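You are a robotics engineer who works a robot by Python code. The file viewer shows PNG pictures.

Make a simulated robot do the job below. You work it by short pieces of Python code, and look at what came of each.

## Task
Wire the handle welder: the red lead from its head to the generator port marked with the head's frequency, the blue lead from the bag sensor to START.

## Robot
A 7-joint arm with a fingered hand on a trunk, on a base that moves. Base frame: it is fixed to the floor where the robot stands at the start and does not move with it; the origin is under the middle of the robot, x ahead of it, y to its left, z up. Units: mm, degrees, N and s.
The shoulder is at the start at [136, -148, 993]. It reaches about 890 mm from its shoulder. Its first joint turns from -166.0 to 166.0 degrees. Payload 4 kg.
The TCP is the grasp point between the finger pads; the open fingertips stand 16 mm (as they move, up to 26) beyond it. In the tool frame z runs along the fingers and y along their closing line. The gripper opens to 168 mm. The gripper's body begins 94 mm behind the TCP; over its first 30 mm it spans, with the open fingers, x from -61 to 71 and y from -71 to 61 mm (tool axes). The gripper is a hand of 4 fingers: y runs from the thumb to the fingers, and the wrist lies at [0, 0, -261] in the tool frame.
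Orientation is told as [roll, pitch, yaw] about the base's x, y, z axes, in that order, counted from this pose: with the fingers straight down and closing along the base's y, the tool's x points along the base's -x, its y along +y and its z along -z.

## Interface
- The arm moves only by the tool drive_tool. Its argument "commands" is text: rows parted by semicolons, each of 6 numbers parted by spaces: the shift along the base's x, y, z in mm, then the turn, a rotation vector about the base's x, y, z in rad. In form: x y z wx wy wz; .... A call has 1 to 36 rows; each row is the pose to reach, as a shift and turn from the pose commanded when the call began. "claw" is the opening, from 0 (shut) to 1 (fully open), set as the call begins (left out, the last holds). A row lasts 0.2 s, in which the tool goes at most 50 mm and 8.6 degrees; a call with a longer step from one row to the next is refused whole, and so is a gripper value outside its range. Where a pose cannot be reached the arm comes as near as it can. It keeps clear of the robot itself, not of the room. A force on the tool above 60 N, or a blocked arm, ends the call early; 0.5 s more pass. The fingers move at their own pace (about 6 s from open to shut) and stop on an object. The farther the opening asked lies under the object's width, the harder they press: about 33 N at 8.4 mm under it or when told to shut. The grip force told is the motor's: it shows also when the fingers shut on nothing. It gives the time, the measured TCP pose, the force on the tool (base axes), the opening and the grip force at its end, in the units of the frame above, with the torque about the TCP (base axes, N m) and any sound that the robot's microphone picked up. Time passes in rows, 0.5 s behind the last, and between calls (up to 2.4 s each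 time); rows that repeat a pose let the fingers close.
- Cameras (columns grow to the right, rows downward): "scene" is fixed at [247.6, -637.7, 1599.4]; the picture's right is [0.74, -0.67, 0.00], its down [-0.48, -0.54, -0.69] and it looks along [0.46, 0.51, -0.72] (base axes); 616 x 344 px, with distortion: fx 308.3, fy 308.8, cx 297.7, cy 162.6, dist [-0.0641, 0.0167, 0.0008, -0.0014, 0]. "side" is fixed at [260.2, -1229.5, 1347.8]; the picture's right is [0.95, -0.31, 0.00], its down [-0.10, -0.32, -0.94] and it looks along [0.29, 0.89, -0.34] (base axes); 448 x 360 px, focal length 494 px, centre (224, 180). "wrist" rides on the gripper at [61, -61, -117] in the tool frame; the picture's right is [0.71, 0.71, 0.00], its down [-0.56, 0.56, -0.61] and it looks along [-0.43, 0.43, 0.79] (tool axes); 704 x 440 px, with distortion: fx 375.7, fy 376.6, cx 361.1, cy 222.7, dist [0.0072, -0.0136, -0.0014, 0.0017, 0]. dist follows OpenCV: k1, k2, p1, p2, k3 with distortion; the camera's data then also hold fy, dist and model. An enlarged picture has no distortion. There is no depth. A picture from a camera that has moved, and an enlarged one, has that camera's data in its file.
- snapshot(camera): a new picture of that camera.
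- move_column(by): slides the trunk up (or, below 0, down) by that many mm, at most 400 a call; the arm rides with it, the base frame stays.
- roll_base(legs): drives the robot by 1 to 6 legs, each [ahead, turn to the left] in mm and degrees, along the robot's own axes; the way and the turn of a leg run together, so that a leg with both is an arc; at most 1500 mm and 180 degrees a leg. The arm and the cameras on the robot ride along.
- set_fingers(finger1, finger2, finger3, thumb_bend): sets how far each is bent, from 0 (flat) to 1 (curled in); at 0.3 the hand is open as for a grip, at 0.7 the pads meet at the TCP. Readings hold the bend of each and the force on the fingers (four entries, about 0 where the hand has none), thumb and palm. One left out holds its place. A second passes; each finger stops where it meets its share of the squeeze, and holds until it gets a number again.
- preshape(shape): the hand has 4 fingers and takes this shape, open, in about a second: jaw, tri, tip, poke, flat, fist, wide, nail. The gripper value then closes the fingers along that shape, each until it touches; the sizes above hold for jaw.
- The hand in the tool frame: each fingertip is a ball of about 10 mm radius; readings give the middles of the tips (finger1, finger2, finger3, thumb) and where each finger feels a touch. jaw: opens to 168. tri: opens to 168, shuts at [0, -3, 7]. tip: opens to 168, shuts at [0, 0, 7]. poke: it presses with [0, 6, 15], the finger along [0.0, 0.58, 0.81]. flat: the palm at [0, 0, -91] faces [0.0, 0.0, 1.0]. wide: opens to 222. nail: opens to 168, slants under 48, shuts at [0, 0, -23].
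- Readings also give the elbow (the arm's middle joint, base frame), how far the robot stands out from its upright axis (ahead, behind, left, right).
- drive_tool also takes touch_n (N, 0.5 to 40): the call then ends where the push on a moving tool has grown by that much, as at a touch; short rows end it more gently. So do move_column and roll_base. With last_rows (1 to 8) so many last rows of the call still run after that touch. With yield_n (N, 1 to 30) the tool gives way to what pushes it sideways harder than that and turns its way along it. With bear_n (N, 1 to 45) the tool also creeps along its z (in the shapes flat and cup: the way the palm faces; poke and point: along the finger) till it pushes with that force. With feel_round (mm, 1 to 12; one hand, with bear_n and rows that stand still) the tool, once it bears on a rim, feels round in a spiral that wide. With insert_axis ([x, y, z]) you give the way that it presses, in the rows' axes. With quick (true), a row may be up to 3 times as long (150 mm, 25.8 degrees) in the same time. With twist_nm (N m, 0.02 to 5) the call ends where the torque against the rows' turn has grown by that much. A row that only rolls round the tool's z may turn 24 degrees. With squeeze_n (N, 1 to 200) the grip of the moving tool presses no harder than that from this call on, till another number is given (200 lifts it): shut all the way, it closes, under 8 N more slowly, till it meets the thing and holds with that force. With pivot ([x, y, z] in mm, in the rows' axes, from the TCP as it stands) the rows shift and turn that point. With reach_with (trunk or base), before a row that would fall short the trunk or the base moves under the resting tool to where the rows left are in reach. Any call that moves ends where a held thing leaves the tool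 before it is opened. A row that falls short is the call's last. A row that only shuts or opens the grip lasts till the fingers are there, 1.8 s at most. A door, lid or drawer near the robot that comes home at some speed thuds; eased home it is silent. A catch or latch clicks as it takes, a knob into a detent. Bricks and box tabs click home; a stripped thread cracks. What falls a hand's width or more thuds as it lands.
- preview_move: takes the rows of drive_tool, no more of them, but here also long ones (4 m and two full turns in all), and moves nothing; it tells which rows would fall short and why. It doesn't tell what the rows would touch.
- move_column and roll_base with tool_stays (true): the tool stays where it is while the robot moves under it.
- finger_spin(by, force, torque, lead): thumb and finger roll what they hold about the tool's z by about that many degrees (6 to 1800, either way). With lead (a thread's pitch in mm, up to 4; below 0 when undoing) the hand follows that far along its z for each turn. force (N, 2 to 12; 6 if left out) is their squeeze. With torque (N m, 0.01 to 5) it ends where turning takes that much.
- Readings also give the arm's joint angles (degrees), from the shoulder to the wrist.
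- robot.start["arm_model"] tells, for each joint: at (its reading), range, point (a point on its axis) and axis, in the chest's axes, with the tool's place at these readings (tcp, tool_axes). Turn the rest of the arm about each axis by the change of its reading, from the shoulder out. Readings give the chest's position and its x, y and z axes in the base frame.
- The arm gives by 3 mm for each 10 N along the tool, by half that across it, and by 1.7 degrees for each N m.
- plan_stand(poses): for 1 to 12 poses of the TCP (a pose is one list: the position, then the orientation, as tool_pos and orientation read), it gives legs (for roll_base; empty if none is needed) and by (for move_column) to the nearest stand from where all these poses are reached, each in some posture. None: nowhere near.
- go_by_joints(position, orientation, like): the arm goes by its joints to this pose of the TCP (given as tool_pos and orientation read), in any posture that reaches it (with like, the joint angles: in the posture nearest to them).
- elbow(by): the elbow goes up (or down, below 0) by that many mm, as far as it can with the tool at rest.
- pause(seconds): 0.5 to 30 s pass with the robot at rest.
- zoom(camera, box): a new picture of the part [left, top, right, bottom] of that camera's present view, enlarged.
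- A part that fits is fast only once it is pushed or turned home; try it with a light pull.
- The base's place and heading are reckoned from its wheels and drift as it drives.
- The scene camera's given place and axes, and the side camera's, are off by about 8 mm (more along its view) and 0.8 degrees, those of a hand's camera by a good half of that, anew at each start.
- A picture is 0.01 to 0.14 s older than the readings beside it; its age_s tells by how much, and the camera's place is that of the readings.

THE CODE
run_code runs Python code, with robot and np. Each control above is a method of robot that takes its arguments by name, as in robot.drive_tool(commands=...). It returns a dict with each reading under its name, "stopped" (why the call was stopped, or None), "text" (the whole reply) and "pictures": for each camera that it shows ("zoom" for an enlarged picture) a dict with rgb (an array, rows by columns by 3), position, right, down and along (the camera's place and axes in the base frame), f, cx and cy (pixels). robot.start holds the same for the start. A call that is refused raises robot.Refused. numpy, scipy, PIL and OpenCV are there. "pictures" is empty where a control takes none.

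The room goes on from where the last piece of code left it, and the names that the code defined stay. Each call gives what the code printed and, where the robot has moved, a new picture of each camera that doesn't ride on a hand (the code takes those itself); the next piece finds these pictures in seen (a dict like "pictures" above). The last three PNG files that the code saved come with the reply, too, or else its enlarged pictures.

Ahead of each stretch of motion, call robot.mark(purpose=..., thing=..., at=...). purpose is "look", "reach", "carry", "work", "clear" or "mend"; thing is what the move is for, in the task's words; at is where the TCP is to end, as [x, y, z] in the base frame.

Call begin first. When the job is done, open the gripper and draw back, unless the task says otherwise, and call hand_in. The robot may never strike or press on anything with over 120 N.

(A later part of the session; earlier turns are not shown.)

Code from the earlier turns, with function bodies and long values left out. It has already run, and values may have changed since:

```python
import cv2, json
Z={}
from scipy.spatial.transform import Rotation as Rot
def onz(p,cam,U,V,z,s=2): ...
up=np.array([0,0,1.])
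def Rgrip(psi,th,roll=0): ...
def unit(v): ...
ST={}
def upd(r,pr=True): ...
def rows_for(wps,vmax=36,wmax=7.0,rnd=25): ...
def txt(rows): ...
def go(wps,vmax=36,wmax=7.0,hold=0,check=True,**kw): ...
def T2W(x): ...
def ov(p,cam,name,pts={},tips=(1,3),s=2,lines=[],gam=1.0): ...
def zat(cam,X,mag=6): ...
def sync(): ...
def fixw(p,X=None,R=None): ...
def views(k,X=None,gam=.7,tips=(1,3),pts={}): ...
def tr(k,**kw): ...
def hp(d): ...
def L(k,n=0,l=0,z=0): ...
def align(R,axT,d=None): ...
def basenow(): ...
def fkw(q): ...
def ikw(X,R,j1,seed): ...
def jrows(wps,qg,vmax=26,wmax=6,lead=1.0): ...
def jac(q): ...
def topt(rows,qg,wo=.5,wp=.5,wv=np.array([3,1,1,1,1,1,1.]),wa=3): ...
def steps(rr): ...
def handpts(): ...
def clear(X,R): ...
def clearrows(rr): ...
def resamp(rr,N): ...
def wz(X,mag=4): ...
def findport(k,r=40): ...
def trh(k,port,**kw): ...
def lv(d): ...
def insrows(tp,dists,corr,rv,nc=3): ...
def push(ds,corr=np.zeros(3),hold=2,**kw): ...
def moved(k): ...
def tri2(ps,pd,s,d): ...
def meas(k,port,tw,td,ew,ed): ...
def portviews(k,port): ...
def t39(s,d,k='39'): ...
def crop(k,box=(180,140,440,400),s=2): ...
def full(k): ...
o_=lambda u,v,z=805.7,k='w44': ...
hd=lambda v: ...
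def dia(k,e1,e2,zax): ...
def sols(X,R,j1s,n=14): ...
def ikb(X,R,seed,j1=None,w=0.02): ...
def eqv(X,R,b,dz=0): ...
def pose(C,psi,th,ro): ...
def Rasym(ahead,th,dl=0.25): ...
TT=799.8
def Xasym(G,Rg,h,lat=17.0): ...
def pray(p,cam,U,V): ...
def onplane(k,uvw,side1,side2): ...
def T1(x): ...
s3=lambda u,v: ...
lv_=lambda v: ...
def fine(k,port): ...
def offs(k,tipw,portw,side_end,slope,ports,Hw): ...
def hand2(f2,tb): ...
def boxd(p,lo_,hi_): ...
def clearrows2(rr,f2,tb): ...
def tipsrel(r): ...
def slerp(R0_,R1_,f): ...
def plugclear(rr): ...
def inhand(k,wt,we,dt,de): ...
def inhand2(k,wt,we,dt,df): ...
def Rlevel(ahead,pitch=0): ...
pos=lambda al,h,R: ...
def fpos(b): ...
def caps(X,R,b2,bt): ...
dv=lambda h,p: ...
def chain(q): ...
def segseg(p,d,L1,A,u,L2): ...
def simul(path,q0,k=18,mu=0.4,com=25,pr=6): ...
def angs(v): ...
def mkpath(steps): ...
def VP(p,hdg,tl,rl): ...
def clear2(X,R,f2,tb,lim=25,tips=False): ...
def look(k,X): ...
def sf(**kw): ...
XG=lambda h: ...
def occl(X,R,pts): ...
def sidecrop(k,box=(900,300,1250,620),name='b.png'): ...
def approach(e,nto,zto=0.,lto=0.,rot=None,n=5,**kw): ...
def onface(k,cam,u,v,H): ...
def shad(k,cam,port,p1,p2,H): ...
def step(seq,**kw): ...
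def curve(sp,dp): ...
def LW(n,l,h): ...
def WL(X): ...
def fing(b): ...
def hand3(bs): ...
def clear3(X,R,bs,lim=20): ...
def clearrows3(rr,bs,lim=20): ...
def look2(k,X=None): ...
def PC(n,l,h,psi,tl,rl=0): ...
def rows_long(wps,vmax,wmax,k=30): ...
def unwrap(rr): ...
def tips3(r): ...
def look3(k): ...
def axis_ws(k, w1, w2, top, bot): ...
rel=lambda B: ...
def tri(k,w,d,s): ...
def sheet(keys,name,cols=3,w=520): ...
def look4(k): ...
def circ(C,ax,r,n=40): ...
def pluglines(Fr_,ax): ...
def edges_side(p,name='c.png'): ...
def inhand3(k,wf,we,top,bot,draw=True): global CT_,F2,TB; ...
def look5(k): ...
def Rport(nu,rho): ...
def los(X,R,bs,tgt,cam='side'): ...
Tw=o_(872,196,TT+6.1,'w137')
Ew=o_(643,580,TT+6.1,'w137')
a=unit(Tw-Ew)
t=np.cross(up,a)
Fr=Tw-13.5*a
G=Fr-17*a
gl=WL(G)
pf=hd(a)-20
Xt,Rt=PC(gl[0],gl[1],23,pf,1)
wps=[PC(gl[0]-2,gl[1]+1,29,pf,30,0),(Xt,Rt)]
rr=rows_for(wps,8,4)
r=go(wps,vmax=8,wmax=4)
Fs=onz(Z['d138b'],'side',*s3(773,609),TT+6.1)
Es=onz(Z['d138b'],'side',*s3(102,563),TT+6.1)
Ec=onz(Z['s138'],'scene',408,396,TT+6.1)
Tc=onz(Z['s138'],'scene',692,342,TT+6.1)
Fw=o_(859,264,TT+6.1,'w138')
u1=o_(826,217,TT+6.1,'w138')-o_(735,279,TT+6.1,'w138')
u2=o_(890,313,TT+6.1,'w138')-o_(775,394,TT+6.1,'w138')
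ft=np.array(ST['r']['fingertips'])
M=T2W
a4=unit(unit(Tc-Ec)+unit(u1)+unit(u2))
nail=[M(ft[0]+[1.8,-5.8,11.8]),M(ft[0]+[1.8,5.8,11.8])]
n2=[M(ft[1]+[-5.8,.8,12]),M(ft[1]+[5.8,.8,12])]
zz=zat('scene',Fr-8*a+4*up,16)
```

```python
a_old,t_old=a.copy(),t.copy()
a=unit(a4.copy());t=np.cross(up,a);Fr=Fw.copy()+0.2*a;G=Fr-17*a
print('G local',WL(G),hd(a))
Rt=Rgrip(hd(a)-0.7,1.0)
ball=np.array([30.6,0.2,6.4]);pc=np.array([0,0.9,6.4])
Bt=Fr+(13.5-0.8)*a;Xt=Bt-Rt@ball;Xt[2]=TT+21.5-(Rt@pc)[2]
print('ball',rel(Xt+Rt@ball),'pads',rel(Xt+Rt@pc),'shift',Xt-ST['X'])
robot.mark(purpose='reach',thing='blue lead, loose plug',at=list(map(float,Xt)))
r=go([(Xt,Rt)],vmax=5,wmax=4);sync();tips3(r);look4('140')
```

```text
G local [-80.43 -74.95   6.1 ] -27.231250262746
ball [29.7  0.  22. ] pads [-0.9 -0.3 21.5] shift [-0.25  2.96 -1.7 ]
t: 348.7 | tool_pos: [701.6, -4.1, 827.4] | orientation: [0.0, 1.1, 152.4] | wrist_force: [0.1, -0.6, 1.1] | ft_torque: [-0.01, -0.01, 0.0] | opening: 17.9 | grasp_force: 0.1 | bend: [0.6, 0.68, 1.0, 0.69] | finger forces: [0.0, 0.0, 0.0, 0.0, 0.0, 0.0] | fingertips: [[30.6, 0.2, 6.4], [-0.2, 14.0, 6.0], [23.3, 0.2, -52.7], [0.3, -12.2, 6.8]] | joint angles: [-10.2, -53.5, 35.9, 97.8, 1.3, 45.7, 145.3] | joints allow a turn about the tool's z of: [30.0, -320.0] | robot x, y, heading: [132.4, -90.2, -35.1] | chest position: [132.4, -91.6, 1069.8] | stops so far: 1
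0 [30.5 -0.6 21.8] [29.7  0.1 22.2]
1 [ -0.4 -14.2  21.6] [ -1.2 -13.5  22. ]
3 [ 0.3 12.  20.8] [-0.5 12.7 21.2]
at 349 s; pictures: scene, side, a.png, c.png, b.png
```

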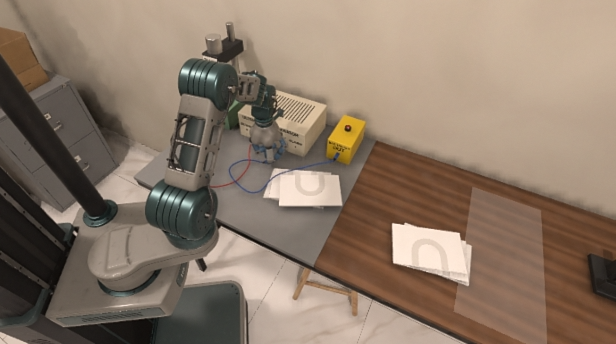

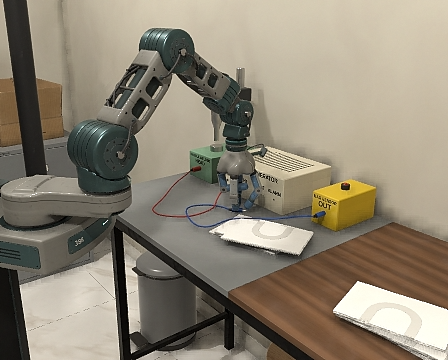

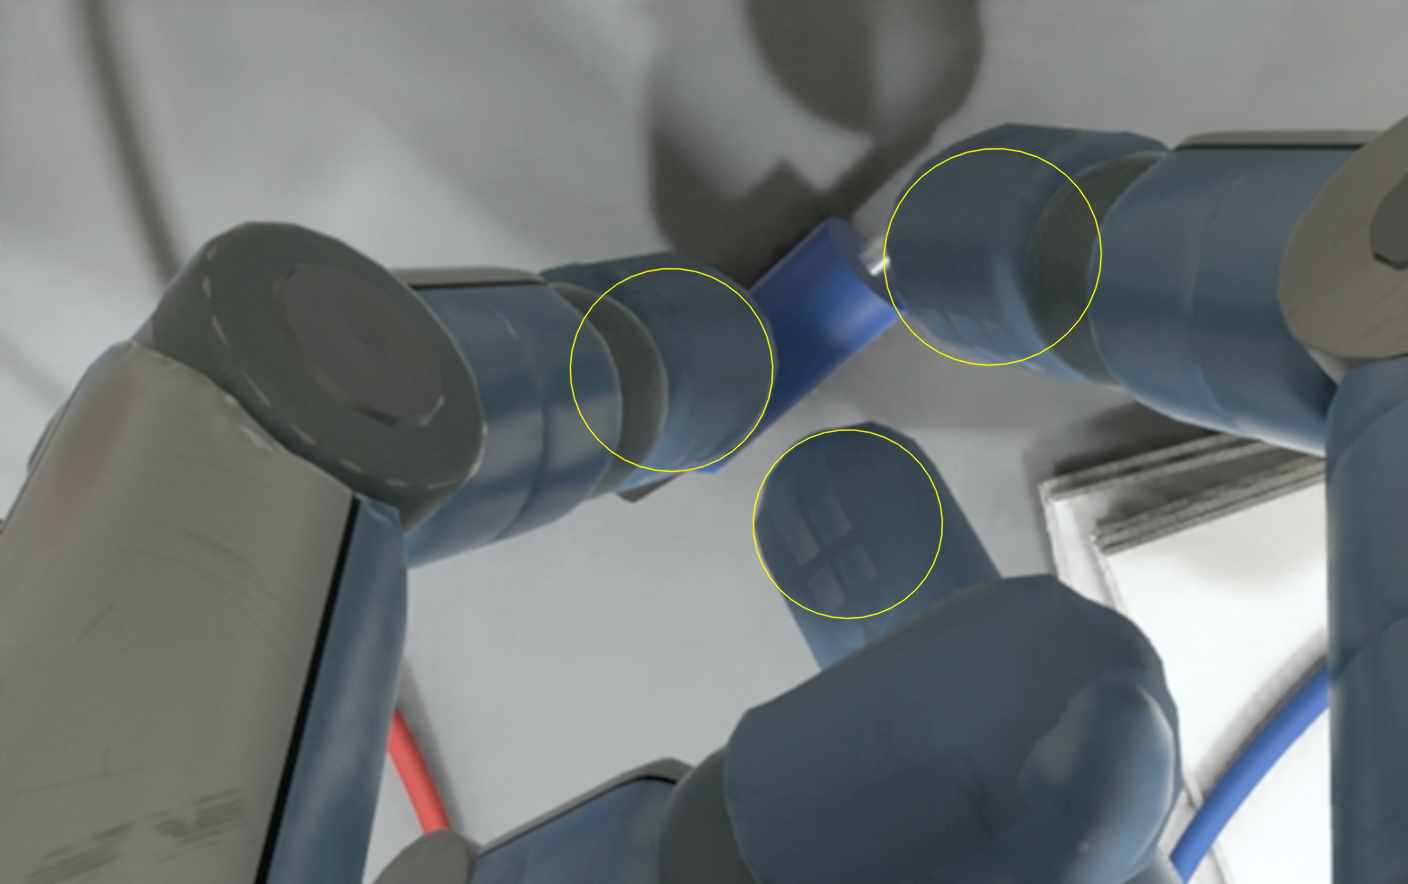

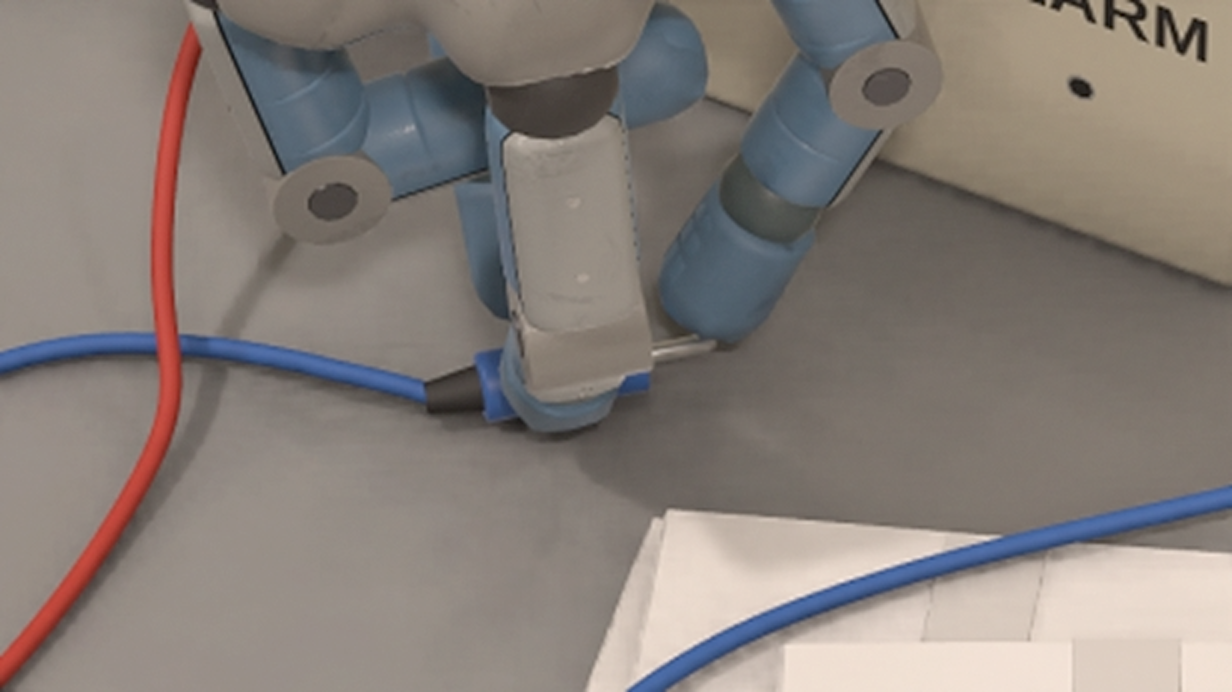

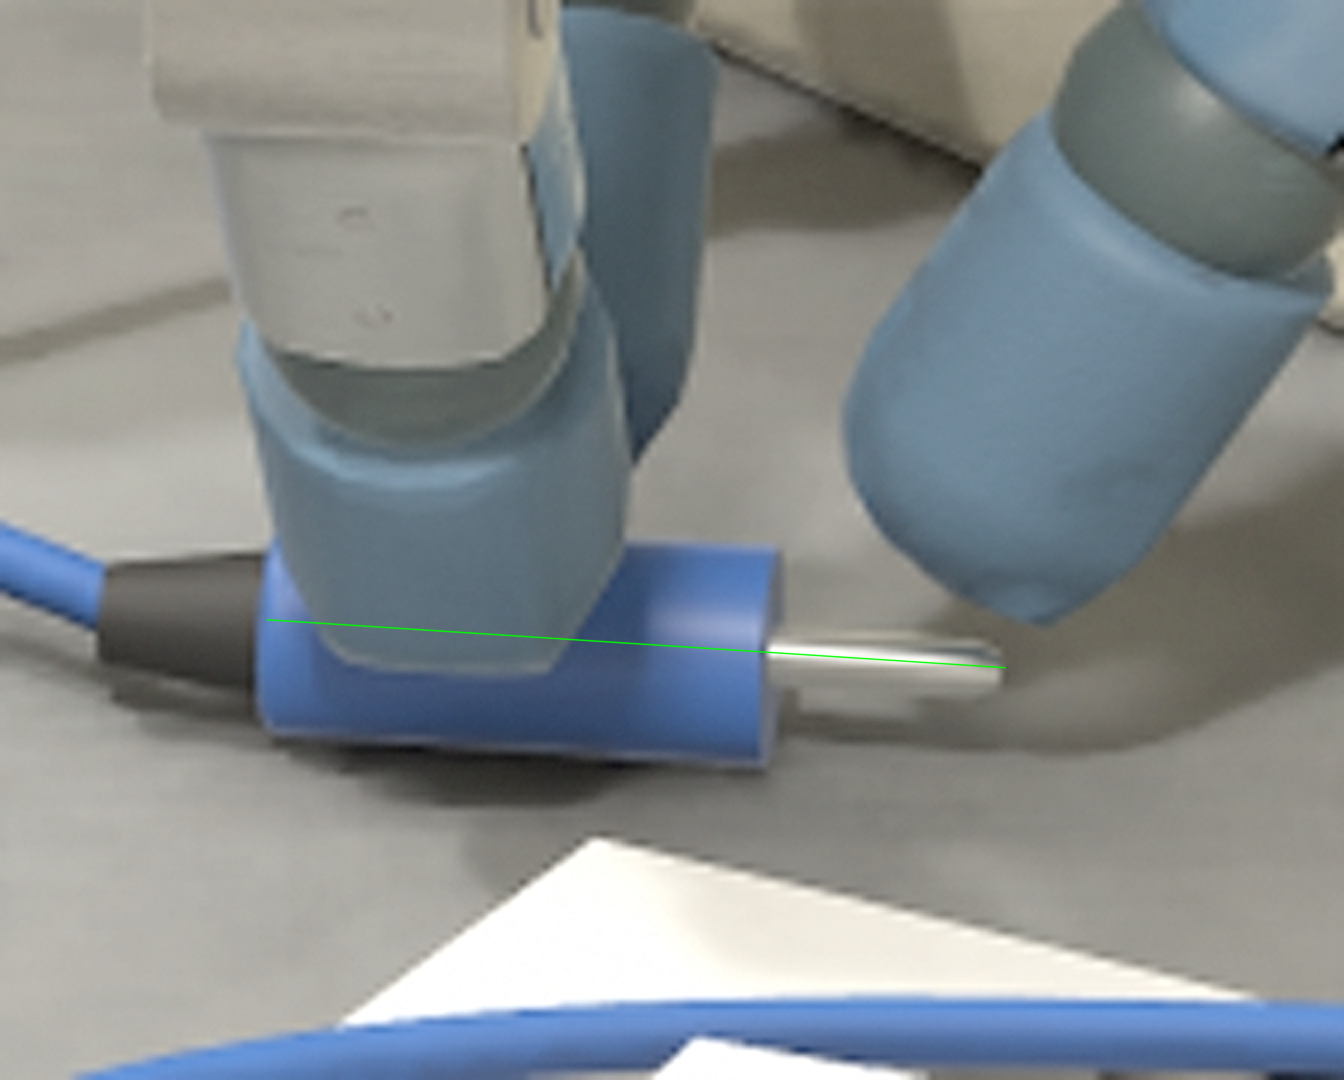

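```python
for k in range(118,141):
    kk='w%d'%k
    if kk in Z:
        X_=np.array(Z[kk]['X']);R_=np.array(Z[kk]['R']);print(k,np.round(WL(X_+R_@[0,0,6.4]),1),'hd %.1f tilt %.1f'%(hd(R_[:,0]),np.degrees(np.arcsin(R_[2,0]))),'d%db'%k in Z)
```

```text
118 [-88.5 -60.4  12. ] hd -53.1 tilt 6.1 False
119 [-87.  -50.5  23.1] hd -66.5 tilt 1.1 False
120 [-86.6 -49.9  15.3] hd -66.5 tilt 1.1 False
121 [-86.4 -49.7  12.9] hd -66.5 tilt 1.1 False
122 [-87.4 -40.2  22.1] hd -66.5 tilt 1.1 True
123 [-87.2 -38.5  18.1] hd -66.5 tilt 1.1 True
124 [-87.2 -39.8  16.8] hd -66.5 tilt 1.1 True
125 [-87.  -43.7  21.9] hd -66.5 tilt 1.1 True
126 [-86.9 -44.2  12.2] hd -66.4 tilt 1.1 True
127 [-86.9 -44.2  12.2] hd -66.4 tilt 1.1 True
128 [-82.4 -79.7  15.2] hd -25.2 tilt 42.5 True
129 [-82.4 -79.7  15.2] hd -25.2 tilt 42.5 True
130 [-76.1 -73.4  45.2] hd -25.2 tilt 42.5 True
131 [-52.7 -63.   59. ] hd 3.1 tilt 37.2 True
132 [-52.7 -63.   59. ] hd 3.1 tilt 37.2 True
134 [-44.8 -62.1  14. ] hd -10.1 tilt 52.7 True
135 [-63.2 -73.2  15.5] hd -25.1 tilt 50.0 True
136 [-70.8 -74.4  14.8] hd -26.3 tilt 48.2 True
137 [-85.8 -73.3  13.8] hd -26.4 tilt 48.3 True
138 [-81.4 -76.8  23.2] hd -20.6 tilt 1.2 True
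139 [-81.4 -76.8  23.2] hd -20.6 tilt 1.2 True
140 [-80.6 -74.   21.6] hd -27.6 tilt 1.1 True
at 349 s; pictures: none, as the robot has not moved
```

```python
ims=[]
for k in ('125','140'):
    im=(255*(np.asarray(Z['w'+k]['rgb'])/255.)**.65).astype('uint8')[:,:,::-1]
    im=cv2.resize(im[80:270,290:480],None,fx=4,fy=4,interpolation=cv2.INTER_CUBIC)
    for u in range(0,760,40):
        for v in range(0,760,40): cv2.circle(im,(u,v),1,(0,255,0),-1)
    ims.append(im)
cv2.imwrite('a.png',np.hstack(ims))
sheet(['d125b','d126b','d140b'],'b.png')
```

```text
at 349 s; pictures: a.png, b.png
```

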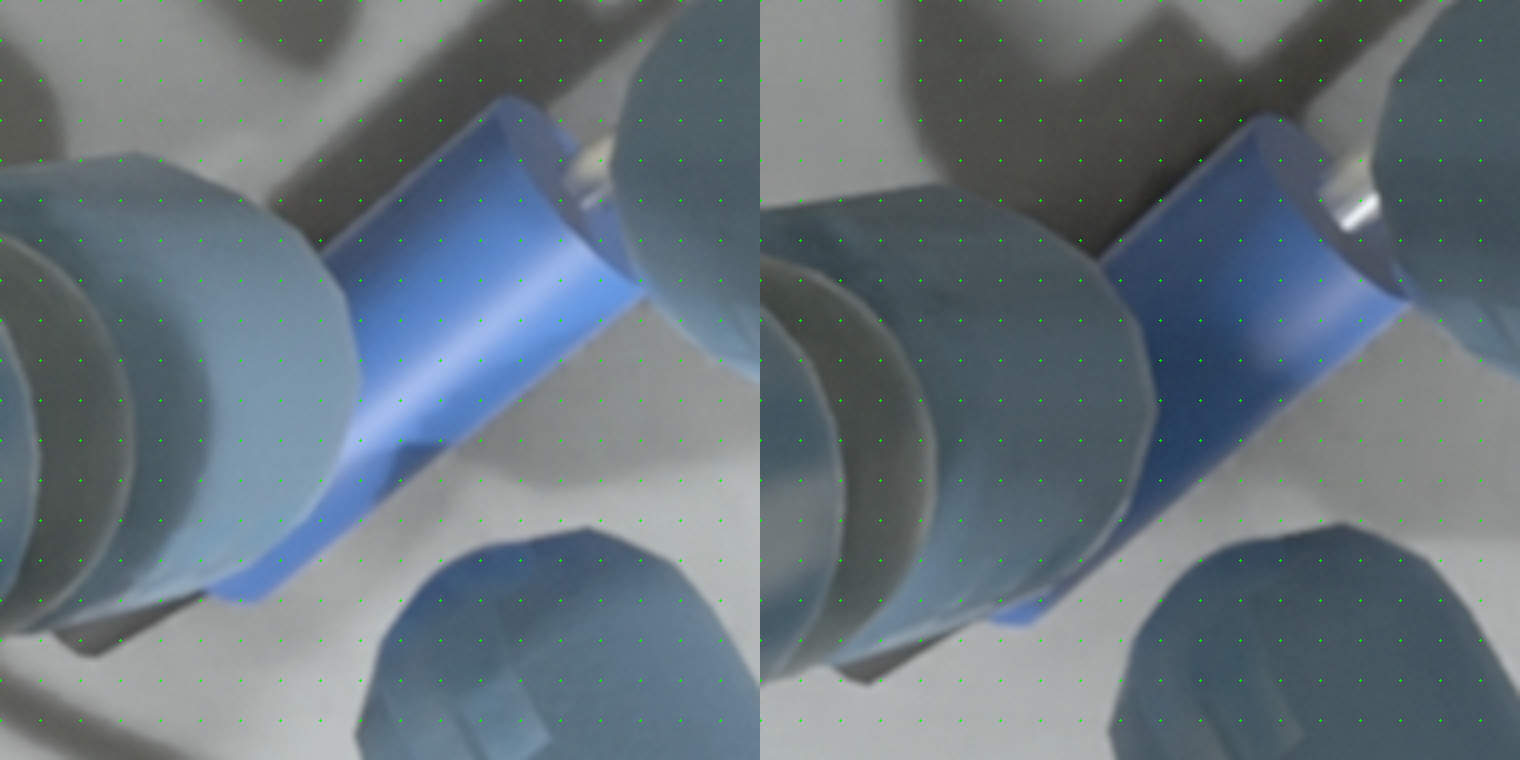

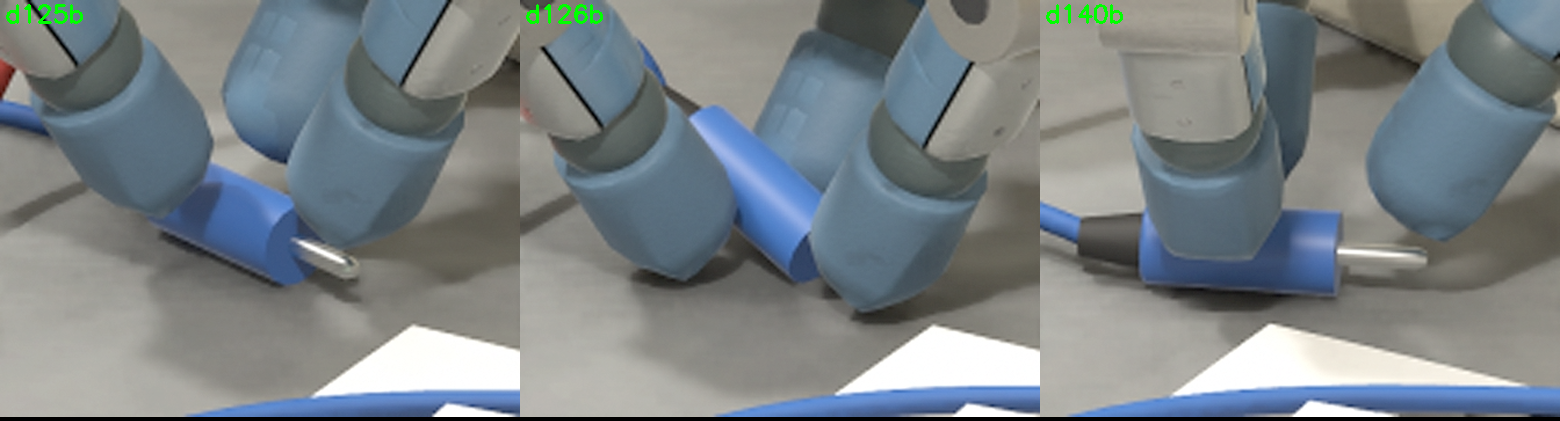

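```python
ims=[]
for k in ('124','125','126','127'):
    im=(255*(np.asarray(Z['w'+k]['rgb'])/255.)**.65).astype('uint8')[:,:,::-1]
    im=cv2.resize(im[60:290,270:500],None,fx=3,fy=3,interpolation=cv2.INTER_CUBIC)
    for u in range(0,690,30):
        for v in range(0,690,30): cv2.circle(im,(u,v),1,(0,255,0),-1)
    ims.append(im)
cv2.imwrite('a.png',np.vstack([np.hstack(ims[:2]),np.hstack(ims[2:])]))
for b in (0.67,0.68,0.688,0.692,0.7): print(b,fing(b))
```

```text
0.67 (np.float64(16.299999999999983), np.float64(7.0), np.float64(54.64999999999999), np.float64(-42.0023491855058))
0.68 (np.float64(14.199999999999974), np.float64(7.0), np.float64(53.59999999999999), np.float64(-41.87350001935434))
0.688 (np.float64(12.519999999999996), np.float64(7.0), np.float64(52.76), np.float64(-41.78425986041232))
0.692 (np.float64(11.679999999999993), np.float64(7.0), np.float64(52.339999999999996), np.float64(-41.74423290351418))
0.7 (np.float64(10.0), np.float64(7.0), np.float64(51.5), np.float64(-41.67333371432926))
at 349 s; pictures: a.png
```

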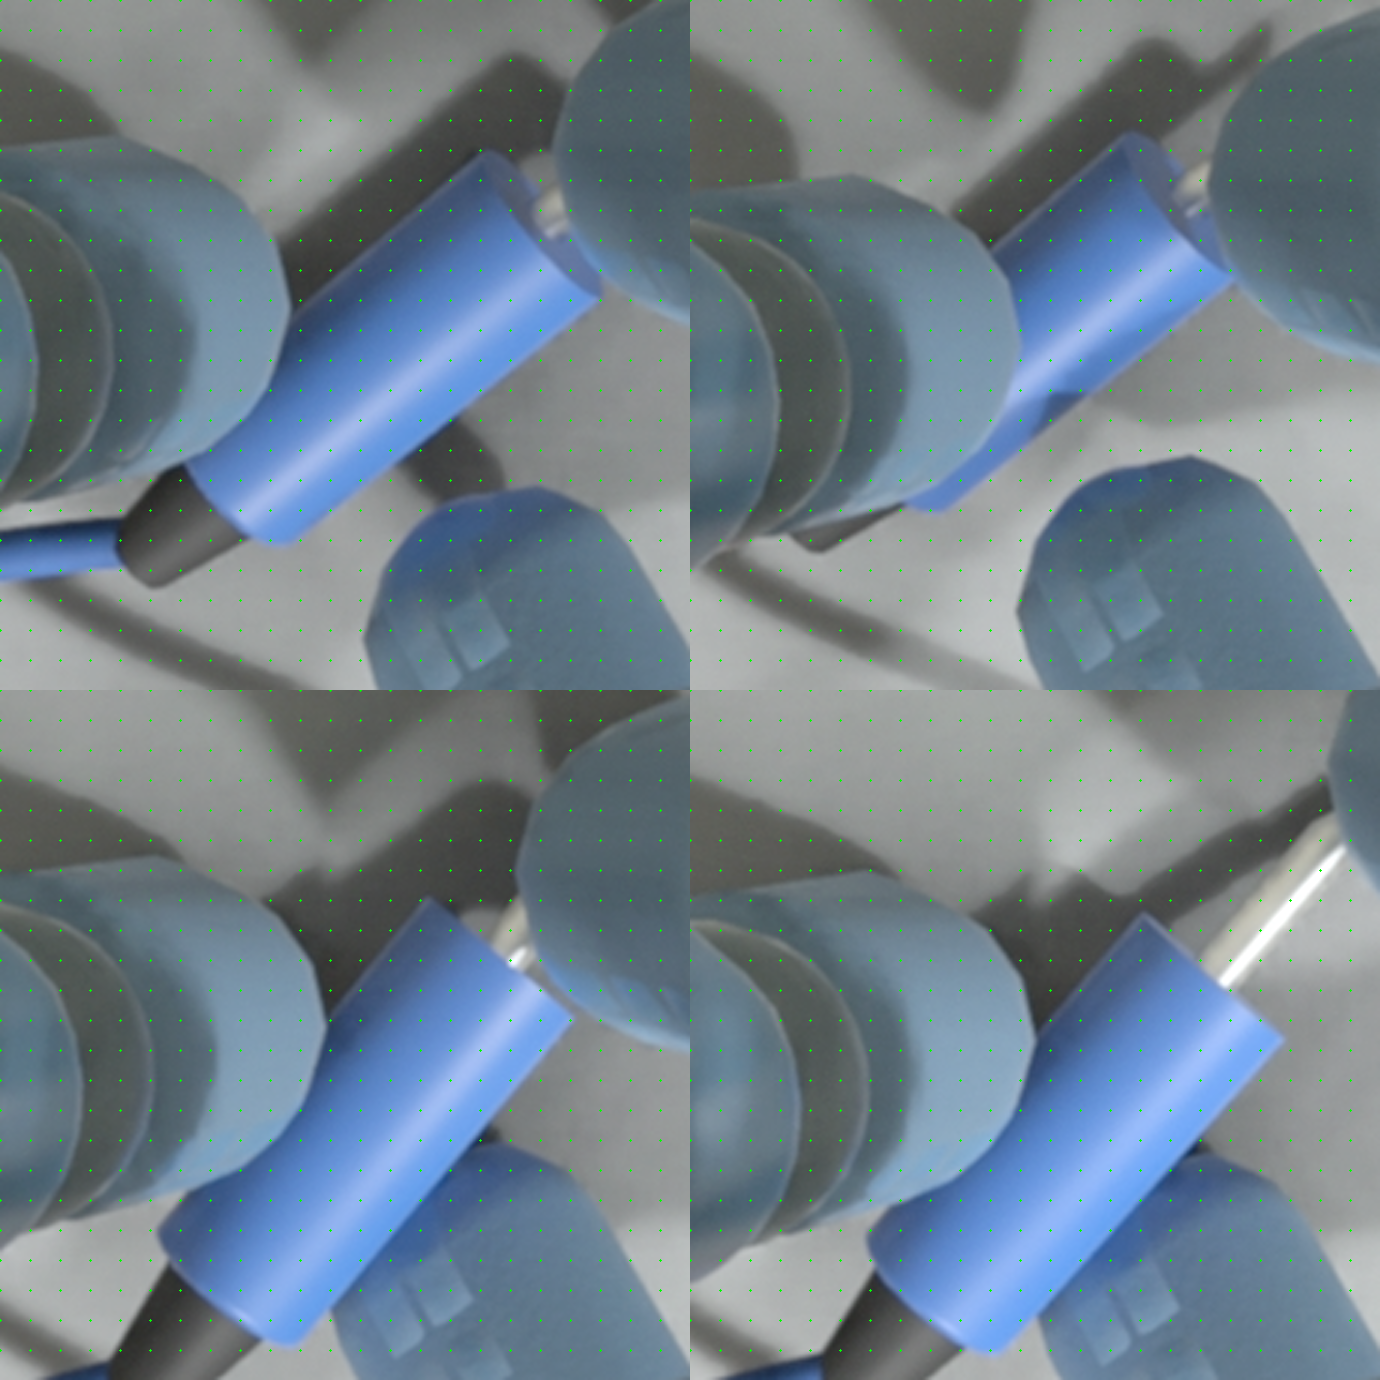

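```python
import linecache,re
print(look4.__code__.co_filename,look5.__code__.co_filename,inhand3.__code__.co_filename,Rport.__code__.co_filename)
def _me(): pass
print(_me.__code__.co_filename)
```

```text
code226 code235 code232 code238
code258
at 349 s; pictures: none, as the robot has not moved
```

```python
X0_,Rs_=ST['X'].copy(),ST['R'].copy()
rows=[np.r_[min(1,(i+1)/2)*(-0.2*t)+dz*up,0,0,0] for i,dz in enumerate((-1,-3,-5.5,-8,-10.5,-12.8,-14.8,-16.2,-15.8,-13,-10.3))]
Xe,Re=PC(-83,-73,15.5,-58,20)
C0=X0_+Rs_@[0,0,7]-10.3*up;C1=Xe+Re@[0,0,7]
for u_,v_ in ((.06,.45),(.25,.85),(.52,1),(.78,1),(.94,1),(1,1)):
    Ru=slerp(Rs_,Re,u_);Cu=C0+(C1-C0)*[u_,u_,v_];rows.append(np.r_[Cu-Ru@[0,0,7]-X0_,Rot.from_matrix(Ru@Rs_.T).as_rotvec()])
pv=robot.preview_move(commands=txt(rows))['text'];print(pv[:40],clearrows3(rows,(.6,.68,1,.68)),[clear3(Xe,Re,(b,.68,1,.68)) for b in (0,.1,.2,.3)]);assert pv.startswith('every')
assert min(clear3(Xe,Re,(b,.68,1,.68),lim=99)['gen'][0] for b in (0,.1,.2,.3))>7
robot.mark(purpose='reach',thing='blue lead, free plug',at=[float(v) for v in Xe])
r=upd(robot.drive_tool(commands=txt(rows)))
ft=np.array(r['fingertips']);ff=r['finger forces'];dd=np.linalg.norm(ft[1]-ft[3]);print('dist',dd)
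if r['stopped'] is None and dd>28.6 and min(ff[1],ff[4])>0.8:
    r=sf(finger1=0.0);print(r['fingertips'])
sync();look5('141')
```

```text
every row is in reach
fingertips at the  {'bags': (6.9, 'f2', 7), 'table': (-0.2, 'f2', 7), 'gen': (13.1, 'cam', 7), 'redplug': (17.2, 'thhub', 16), 'redcord': (19.7, 'thhub', 16)} [{'gen': (14.0, 'f1tip'), 'bags': (18.2, 'f2'), 'table': (10.2, 'f2'), 'redplug': (17.2, 'thhub'), 'redcord': (19.7, 'thhub')}, {'gen': (18.0, 'f1tip'), 'bags': (18.2, 'f2'), 'table': (10.2, 'f2'), 'redplug': (17.2, 'thhub'), 'redcord': (19.7, 'thhub')}, {'bags': (18.2, 'f2'), 'table': (10.2, 'f2'), 'redplug': (17.2, 'thhub'), 'redcord': (19.7, 'thhub')}, {'bags': (18.2, 'f2'), 'table': (10.2, 'f2'), 'redplug': (17.2, 'thhub'), 'redcord': (19.7, 'thhub')}]
t: 352.6 | tool_pos: [696.8, -1.2, 822.4] | orientation: [-0.4, 19.7, 141.4] | wrist_force: [1.1, -0.2, -0.2] | ft_torque: [0.0, -0.01, 0.02] | opening: 17.6 | grasp_force: 5.2 | bend: [0.6, 0.68, 1.0, 0.67] | finger forces: [0.3, 4.9, 0.0, 0.0, 5.0, 0.1] | fingertips: [[30.3, 0.1, 6.9], [-0.2, 15.3, 5.8], [23.3, 0.2, -52.7], [0.8, -13.0, 5.6]] | touch: [-, [-0.3, 7.5, 6.9], -, [1.1, -5.4, 5.6]] | joint angles: [-14.6, -64.4, 33.5, 109.0, 23.3, 32.1, 158.9] | joints allow a turn about the tool's z of: [10.0, -330.0] | robot x, y, heading: [132.4, -90.2, -35.1] | chest position: [132.4, -91.8, 1069.7] | stops so far: 1
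dist 28.318368597078468
at 353 s; pictures: scene, side, a.png, b.png, c.png
```

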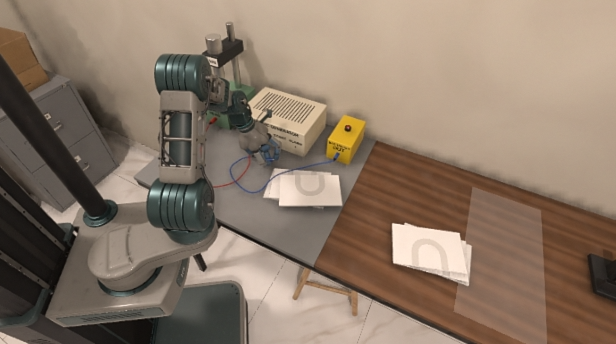

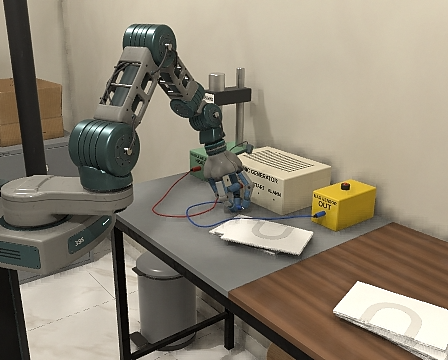

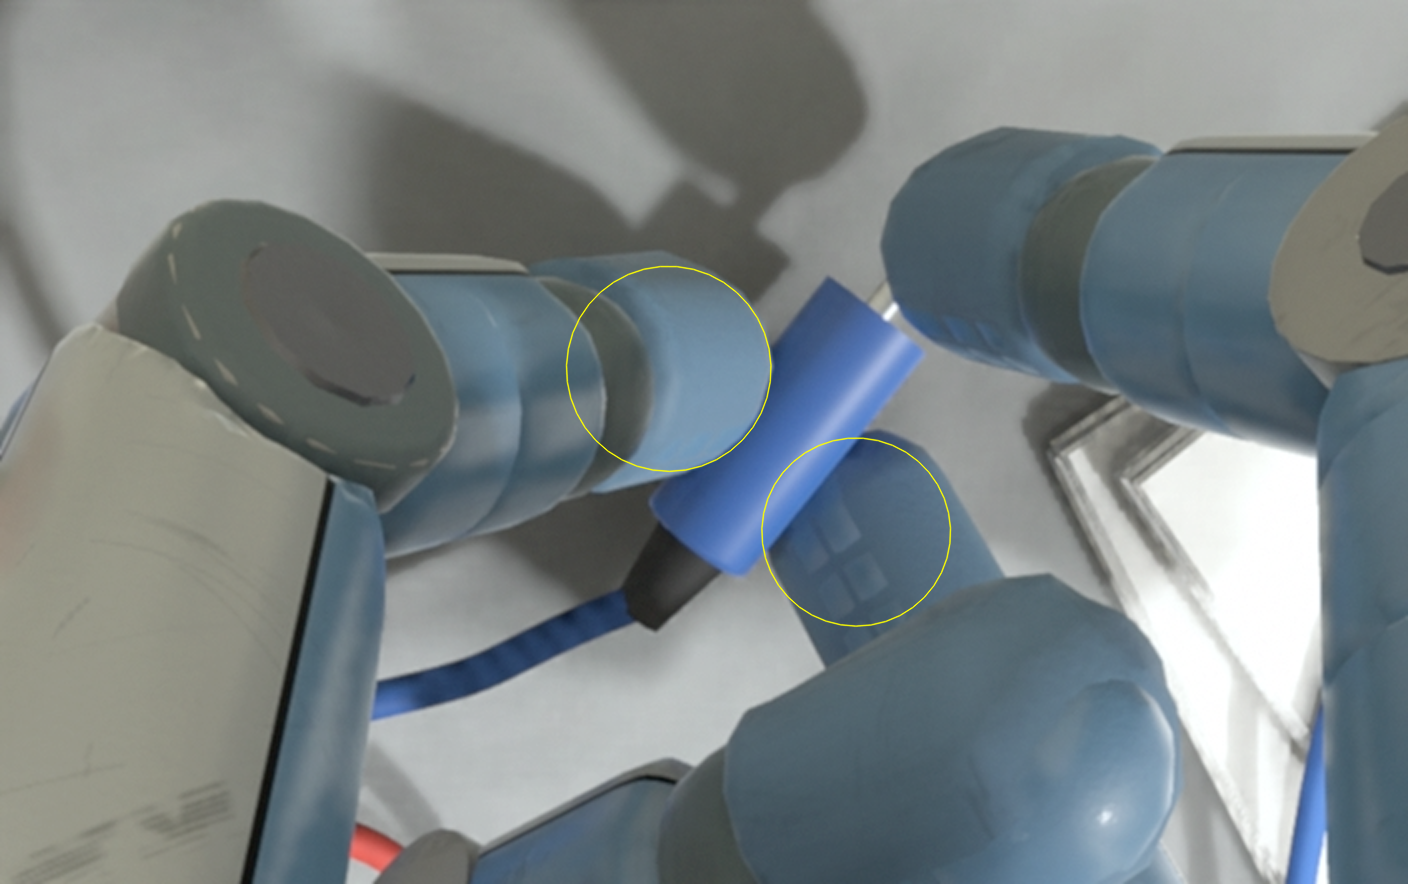

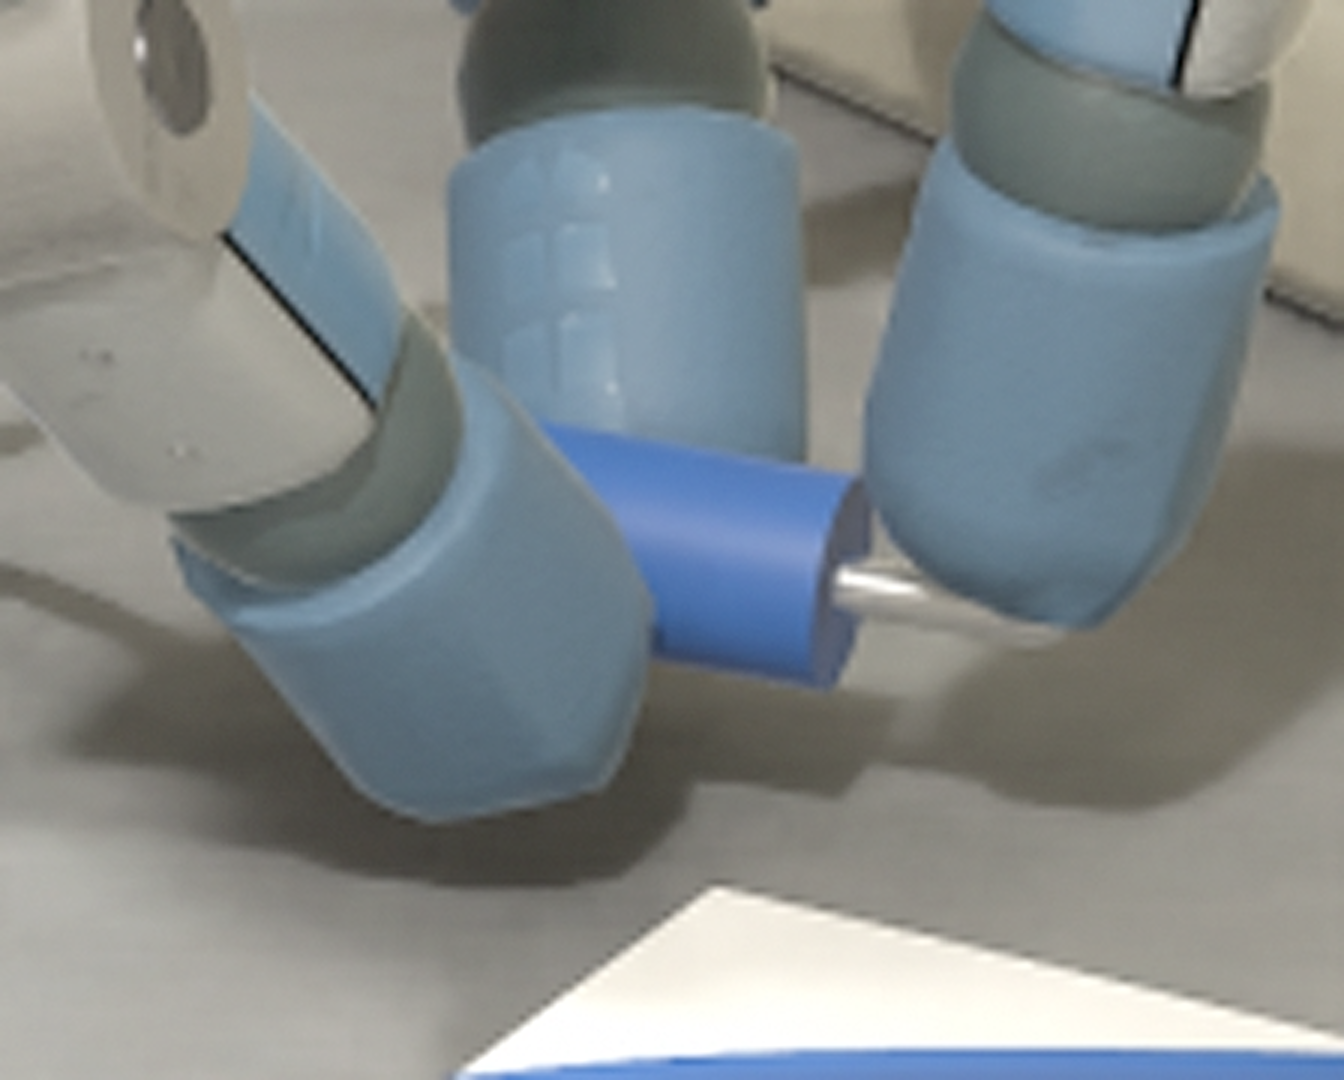

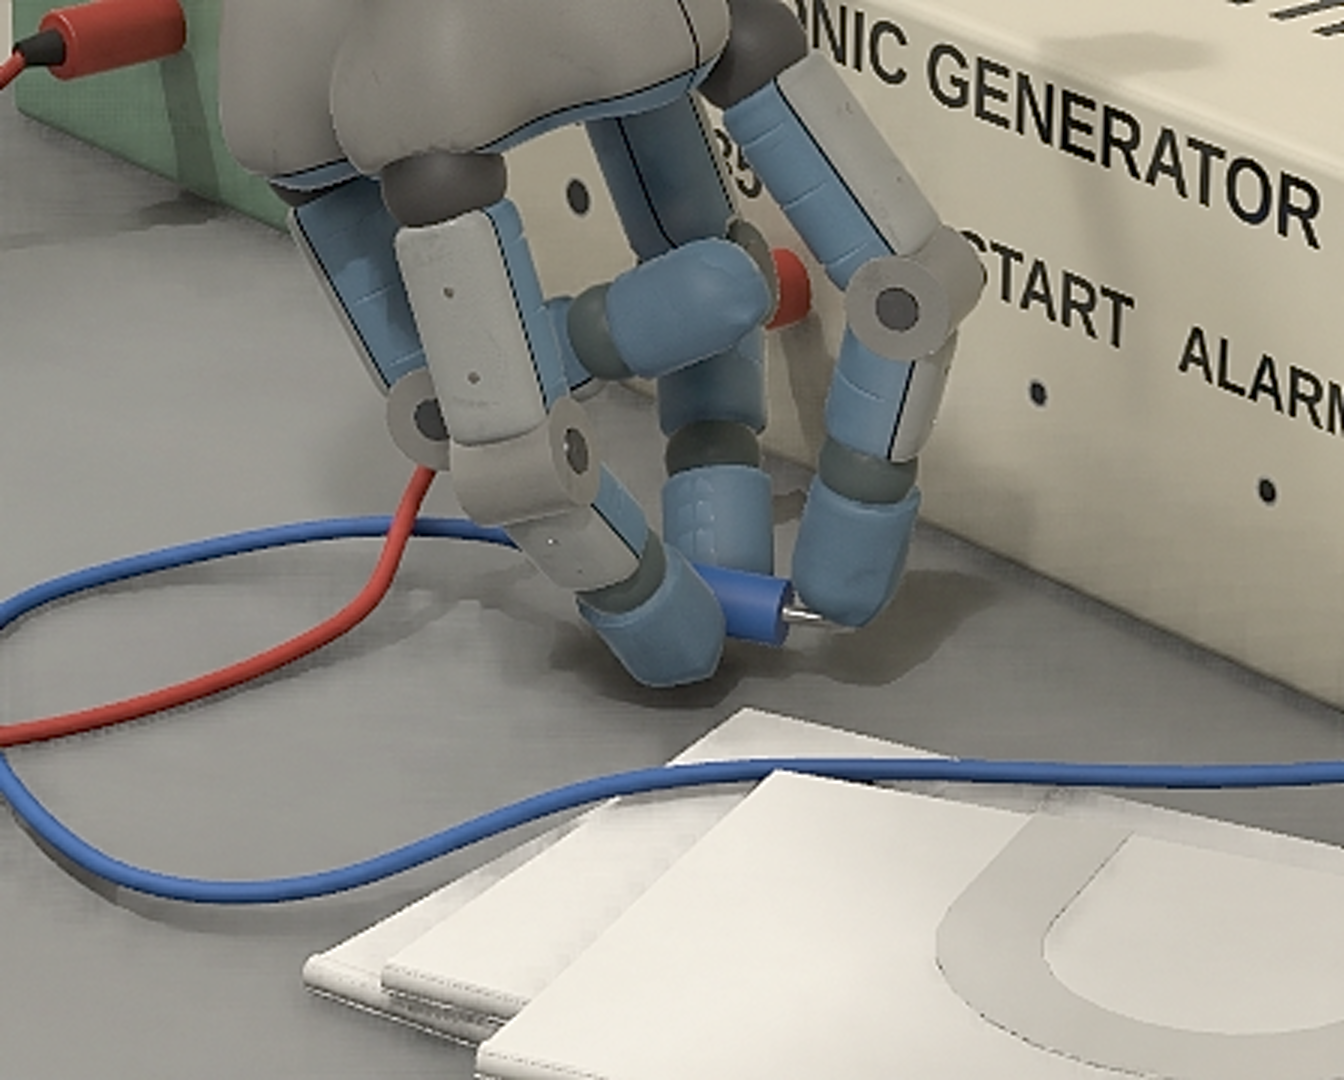

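```python
fT,eT,axT=inhand3('141',(876,314),(640,612),((540,423),(850,477)),((655,658),(825,690)),draw=False)
r=sf(finger1=0.0);print(r['fingertips'])
look5('142')
```

```text
141 len 39.1 pitch -3.3 head -35.9 axT [ 0.92 -0.04  0.39] theta 23.0 s 18.0 out 0.6 side 1.1 front h 15.1
{'finger1': 0.0} t 353.8 bend [0.32, 0.68, 1.0, 0.66] F [0.1, 2.4, 0.1, 0.0, 2.4, 0.1] f2 [-0.2 15.3  5.8] th [ -0.1 -14.    4.1] f3 [ 23.3   0.2 -52.7] dist 29.3 ['touch: [-, [-0.3, 6.8, 4.8], -, [0.2, -5.5, 5.0]]']
[[89.0, 0.4, 5.0], [-0.2, 15.3, 5.8], [23.3, 0.2, -52.7], [-0.1, -14.0, 4.1]]
at 354 s; pictures: scene, side, a.png, b.png, c.png
```

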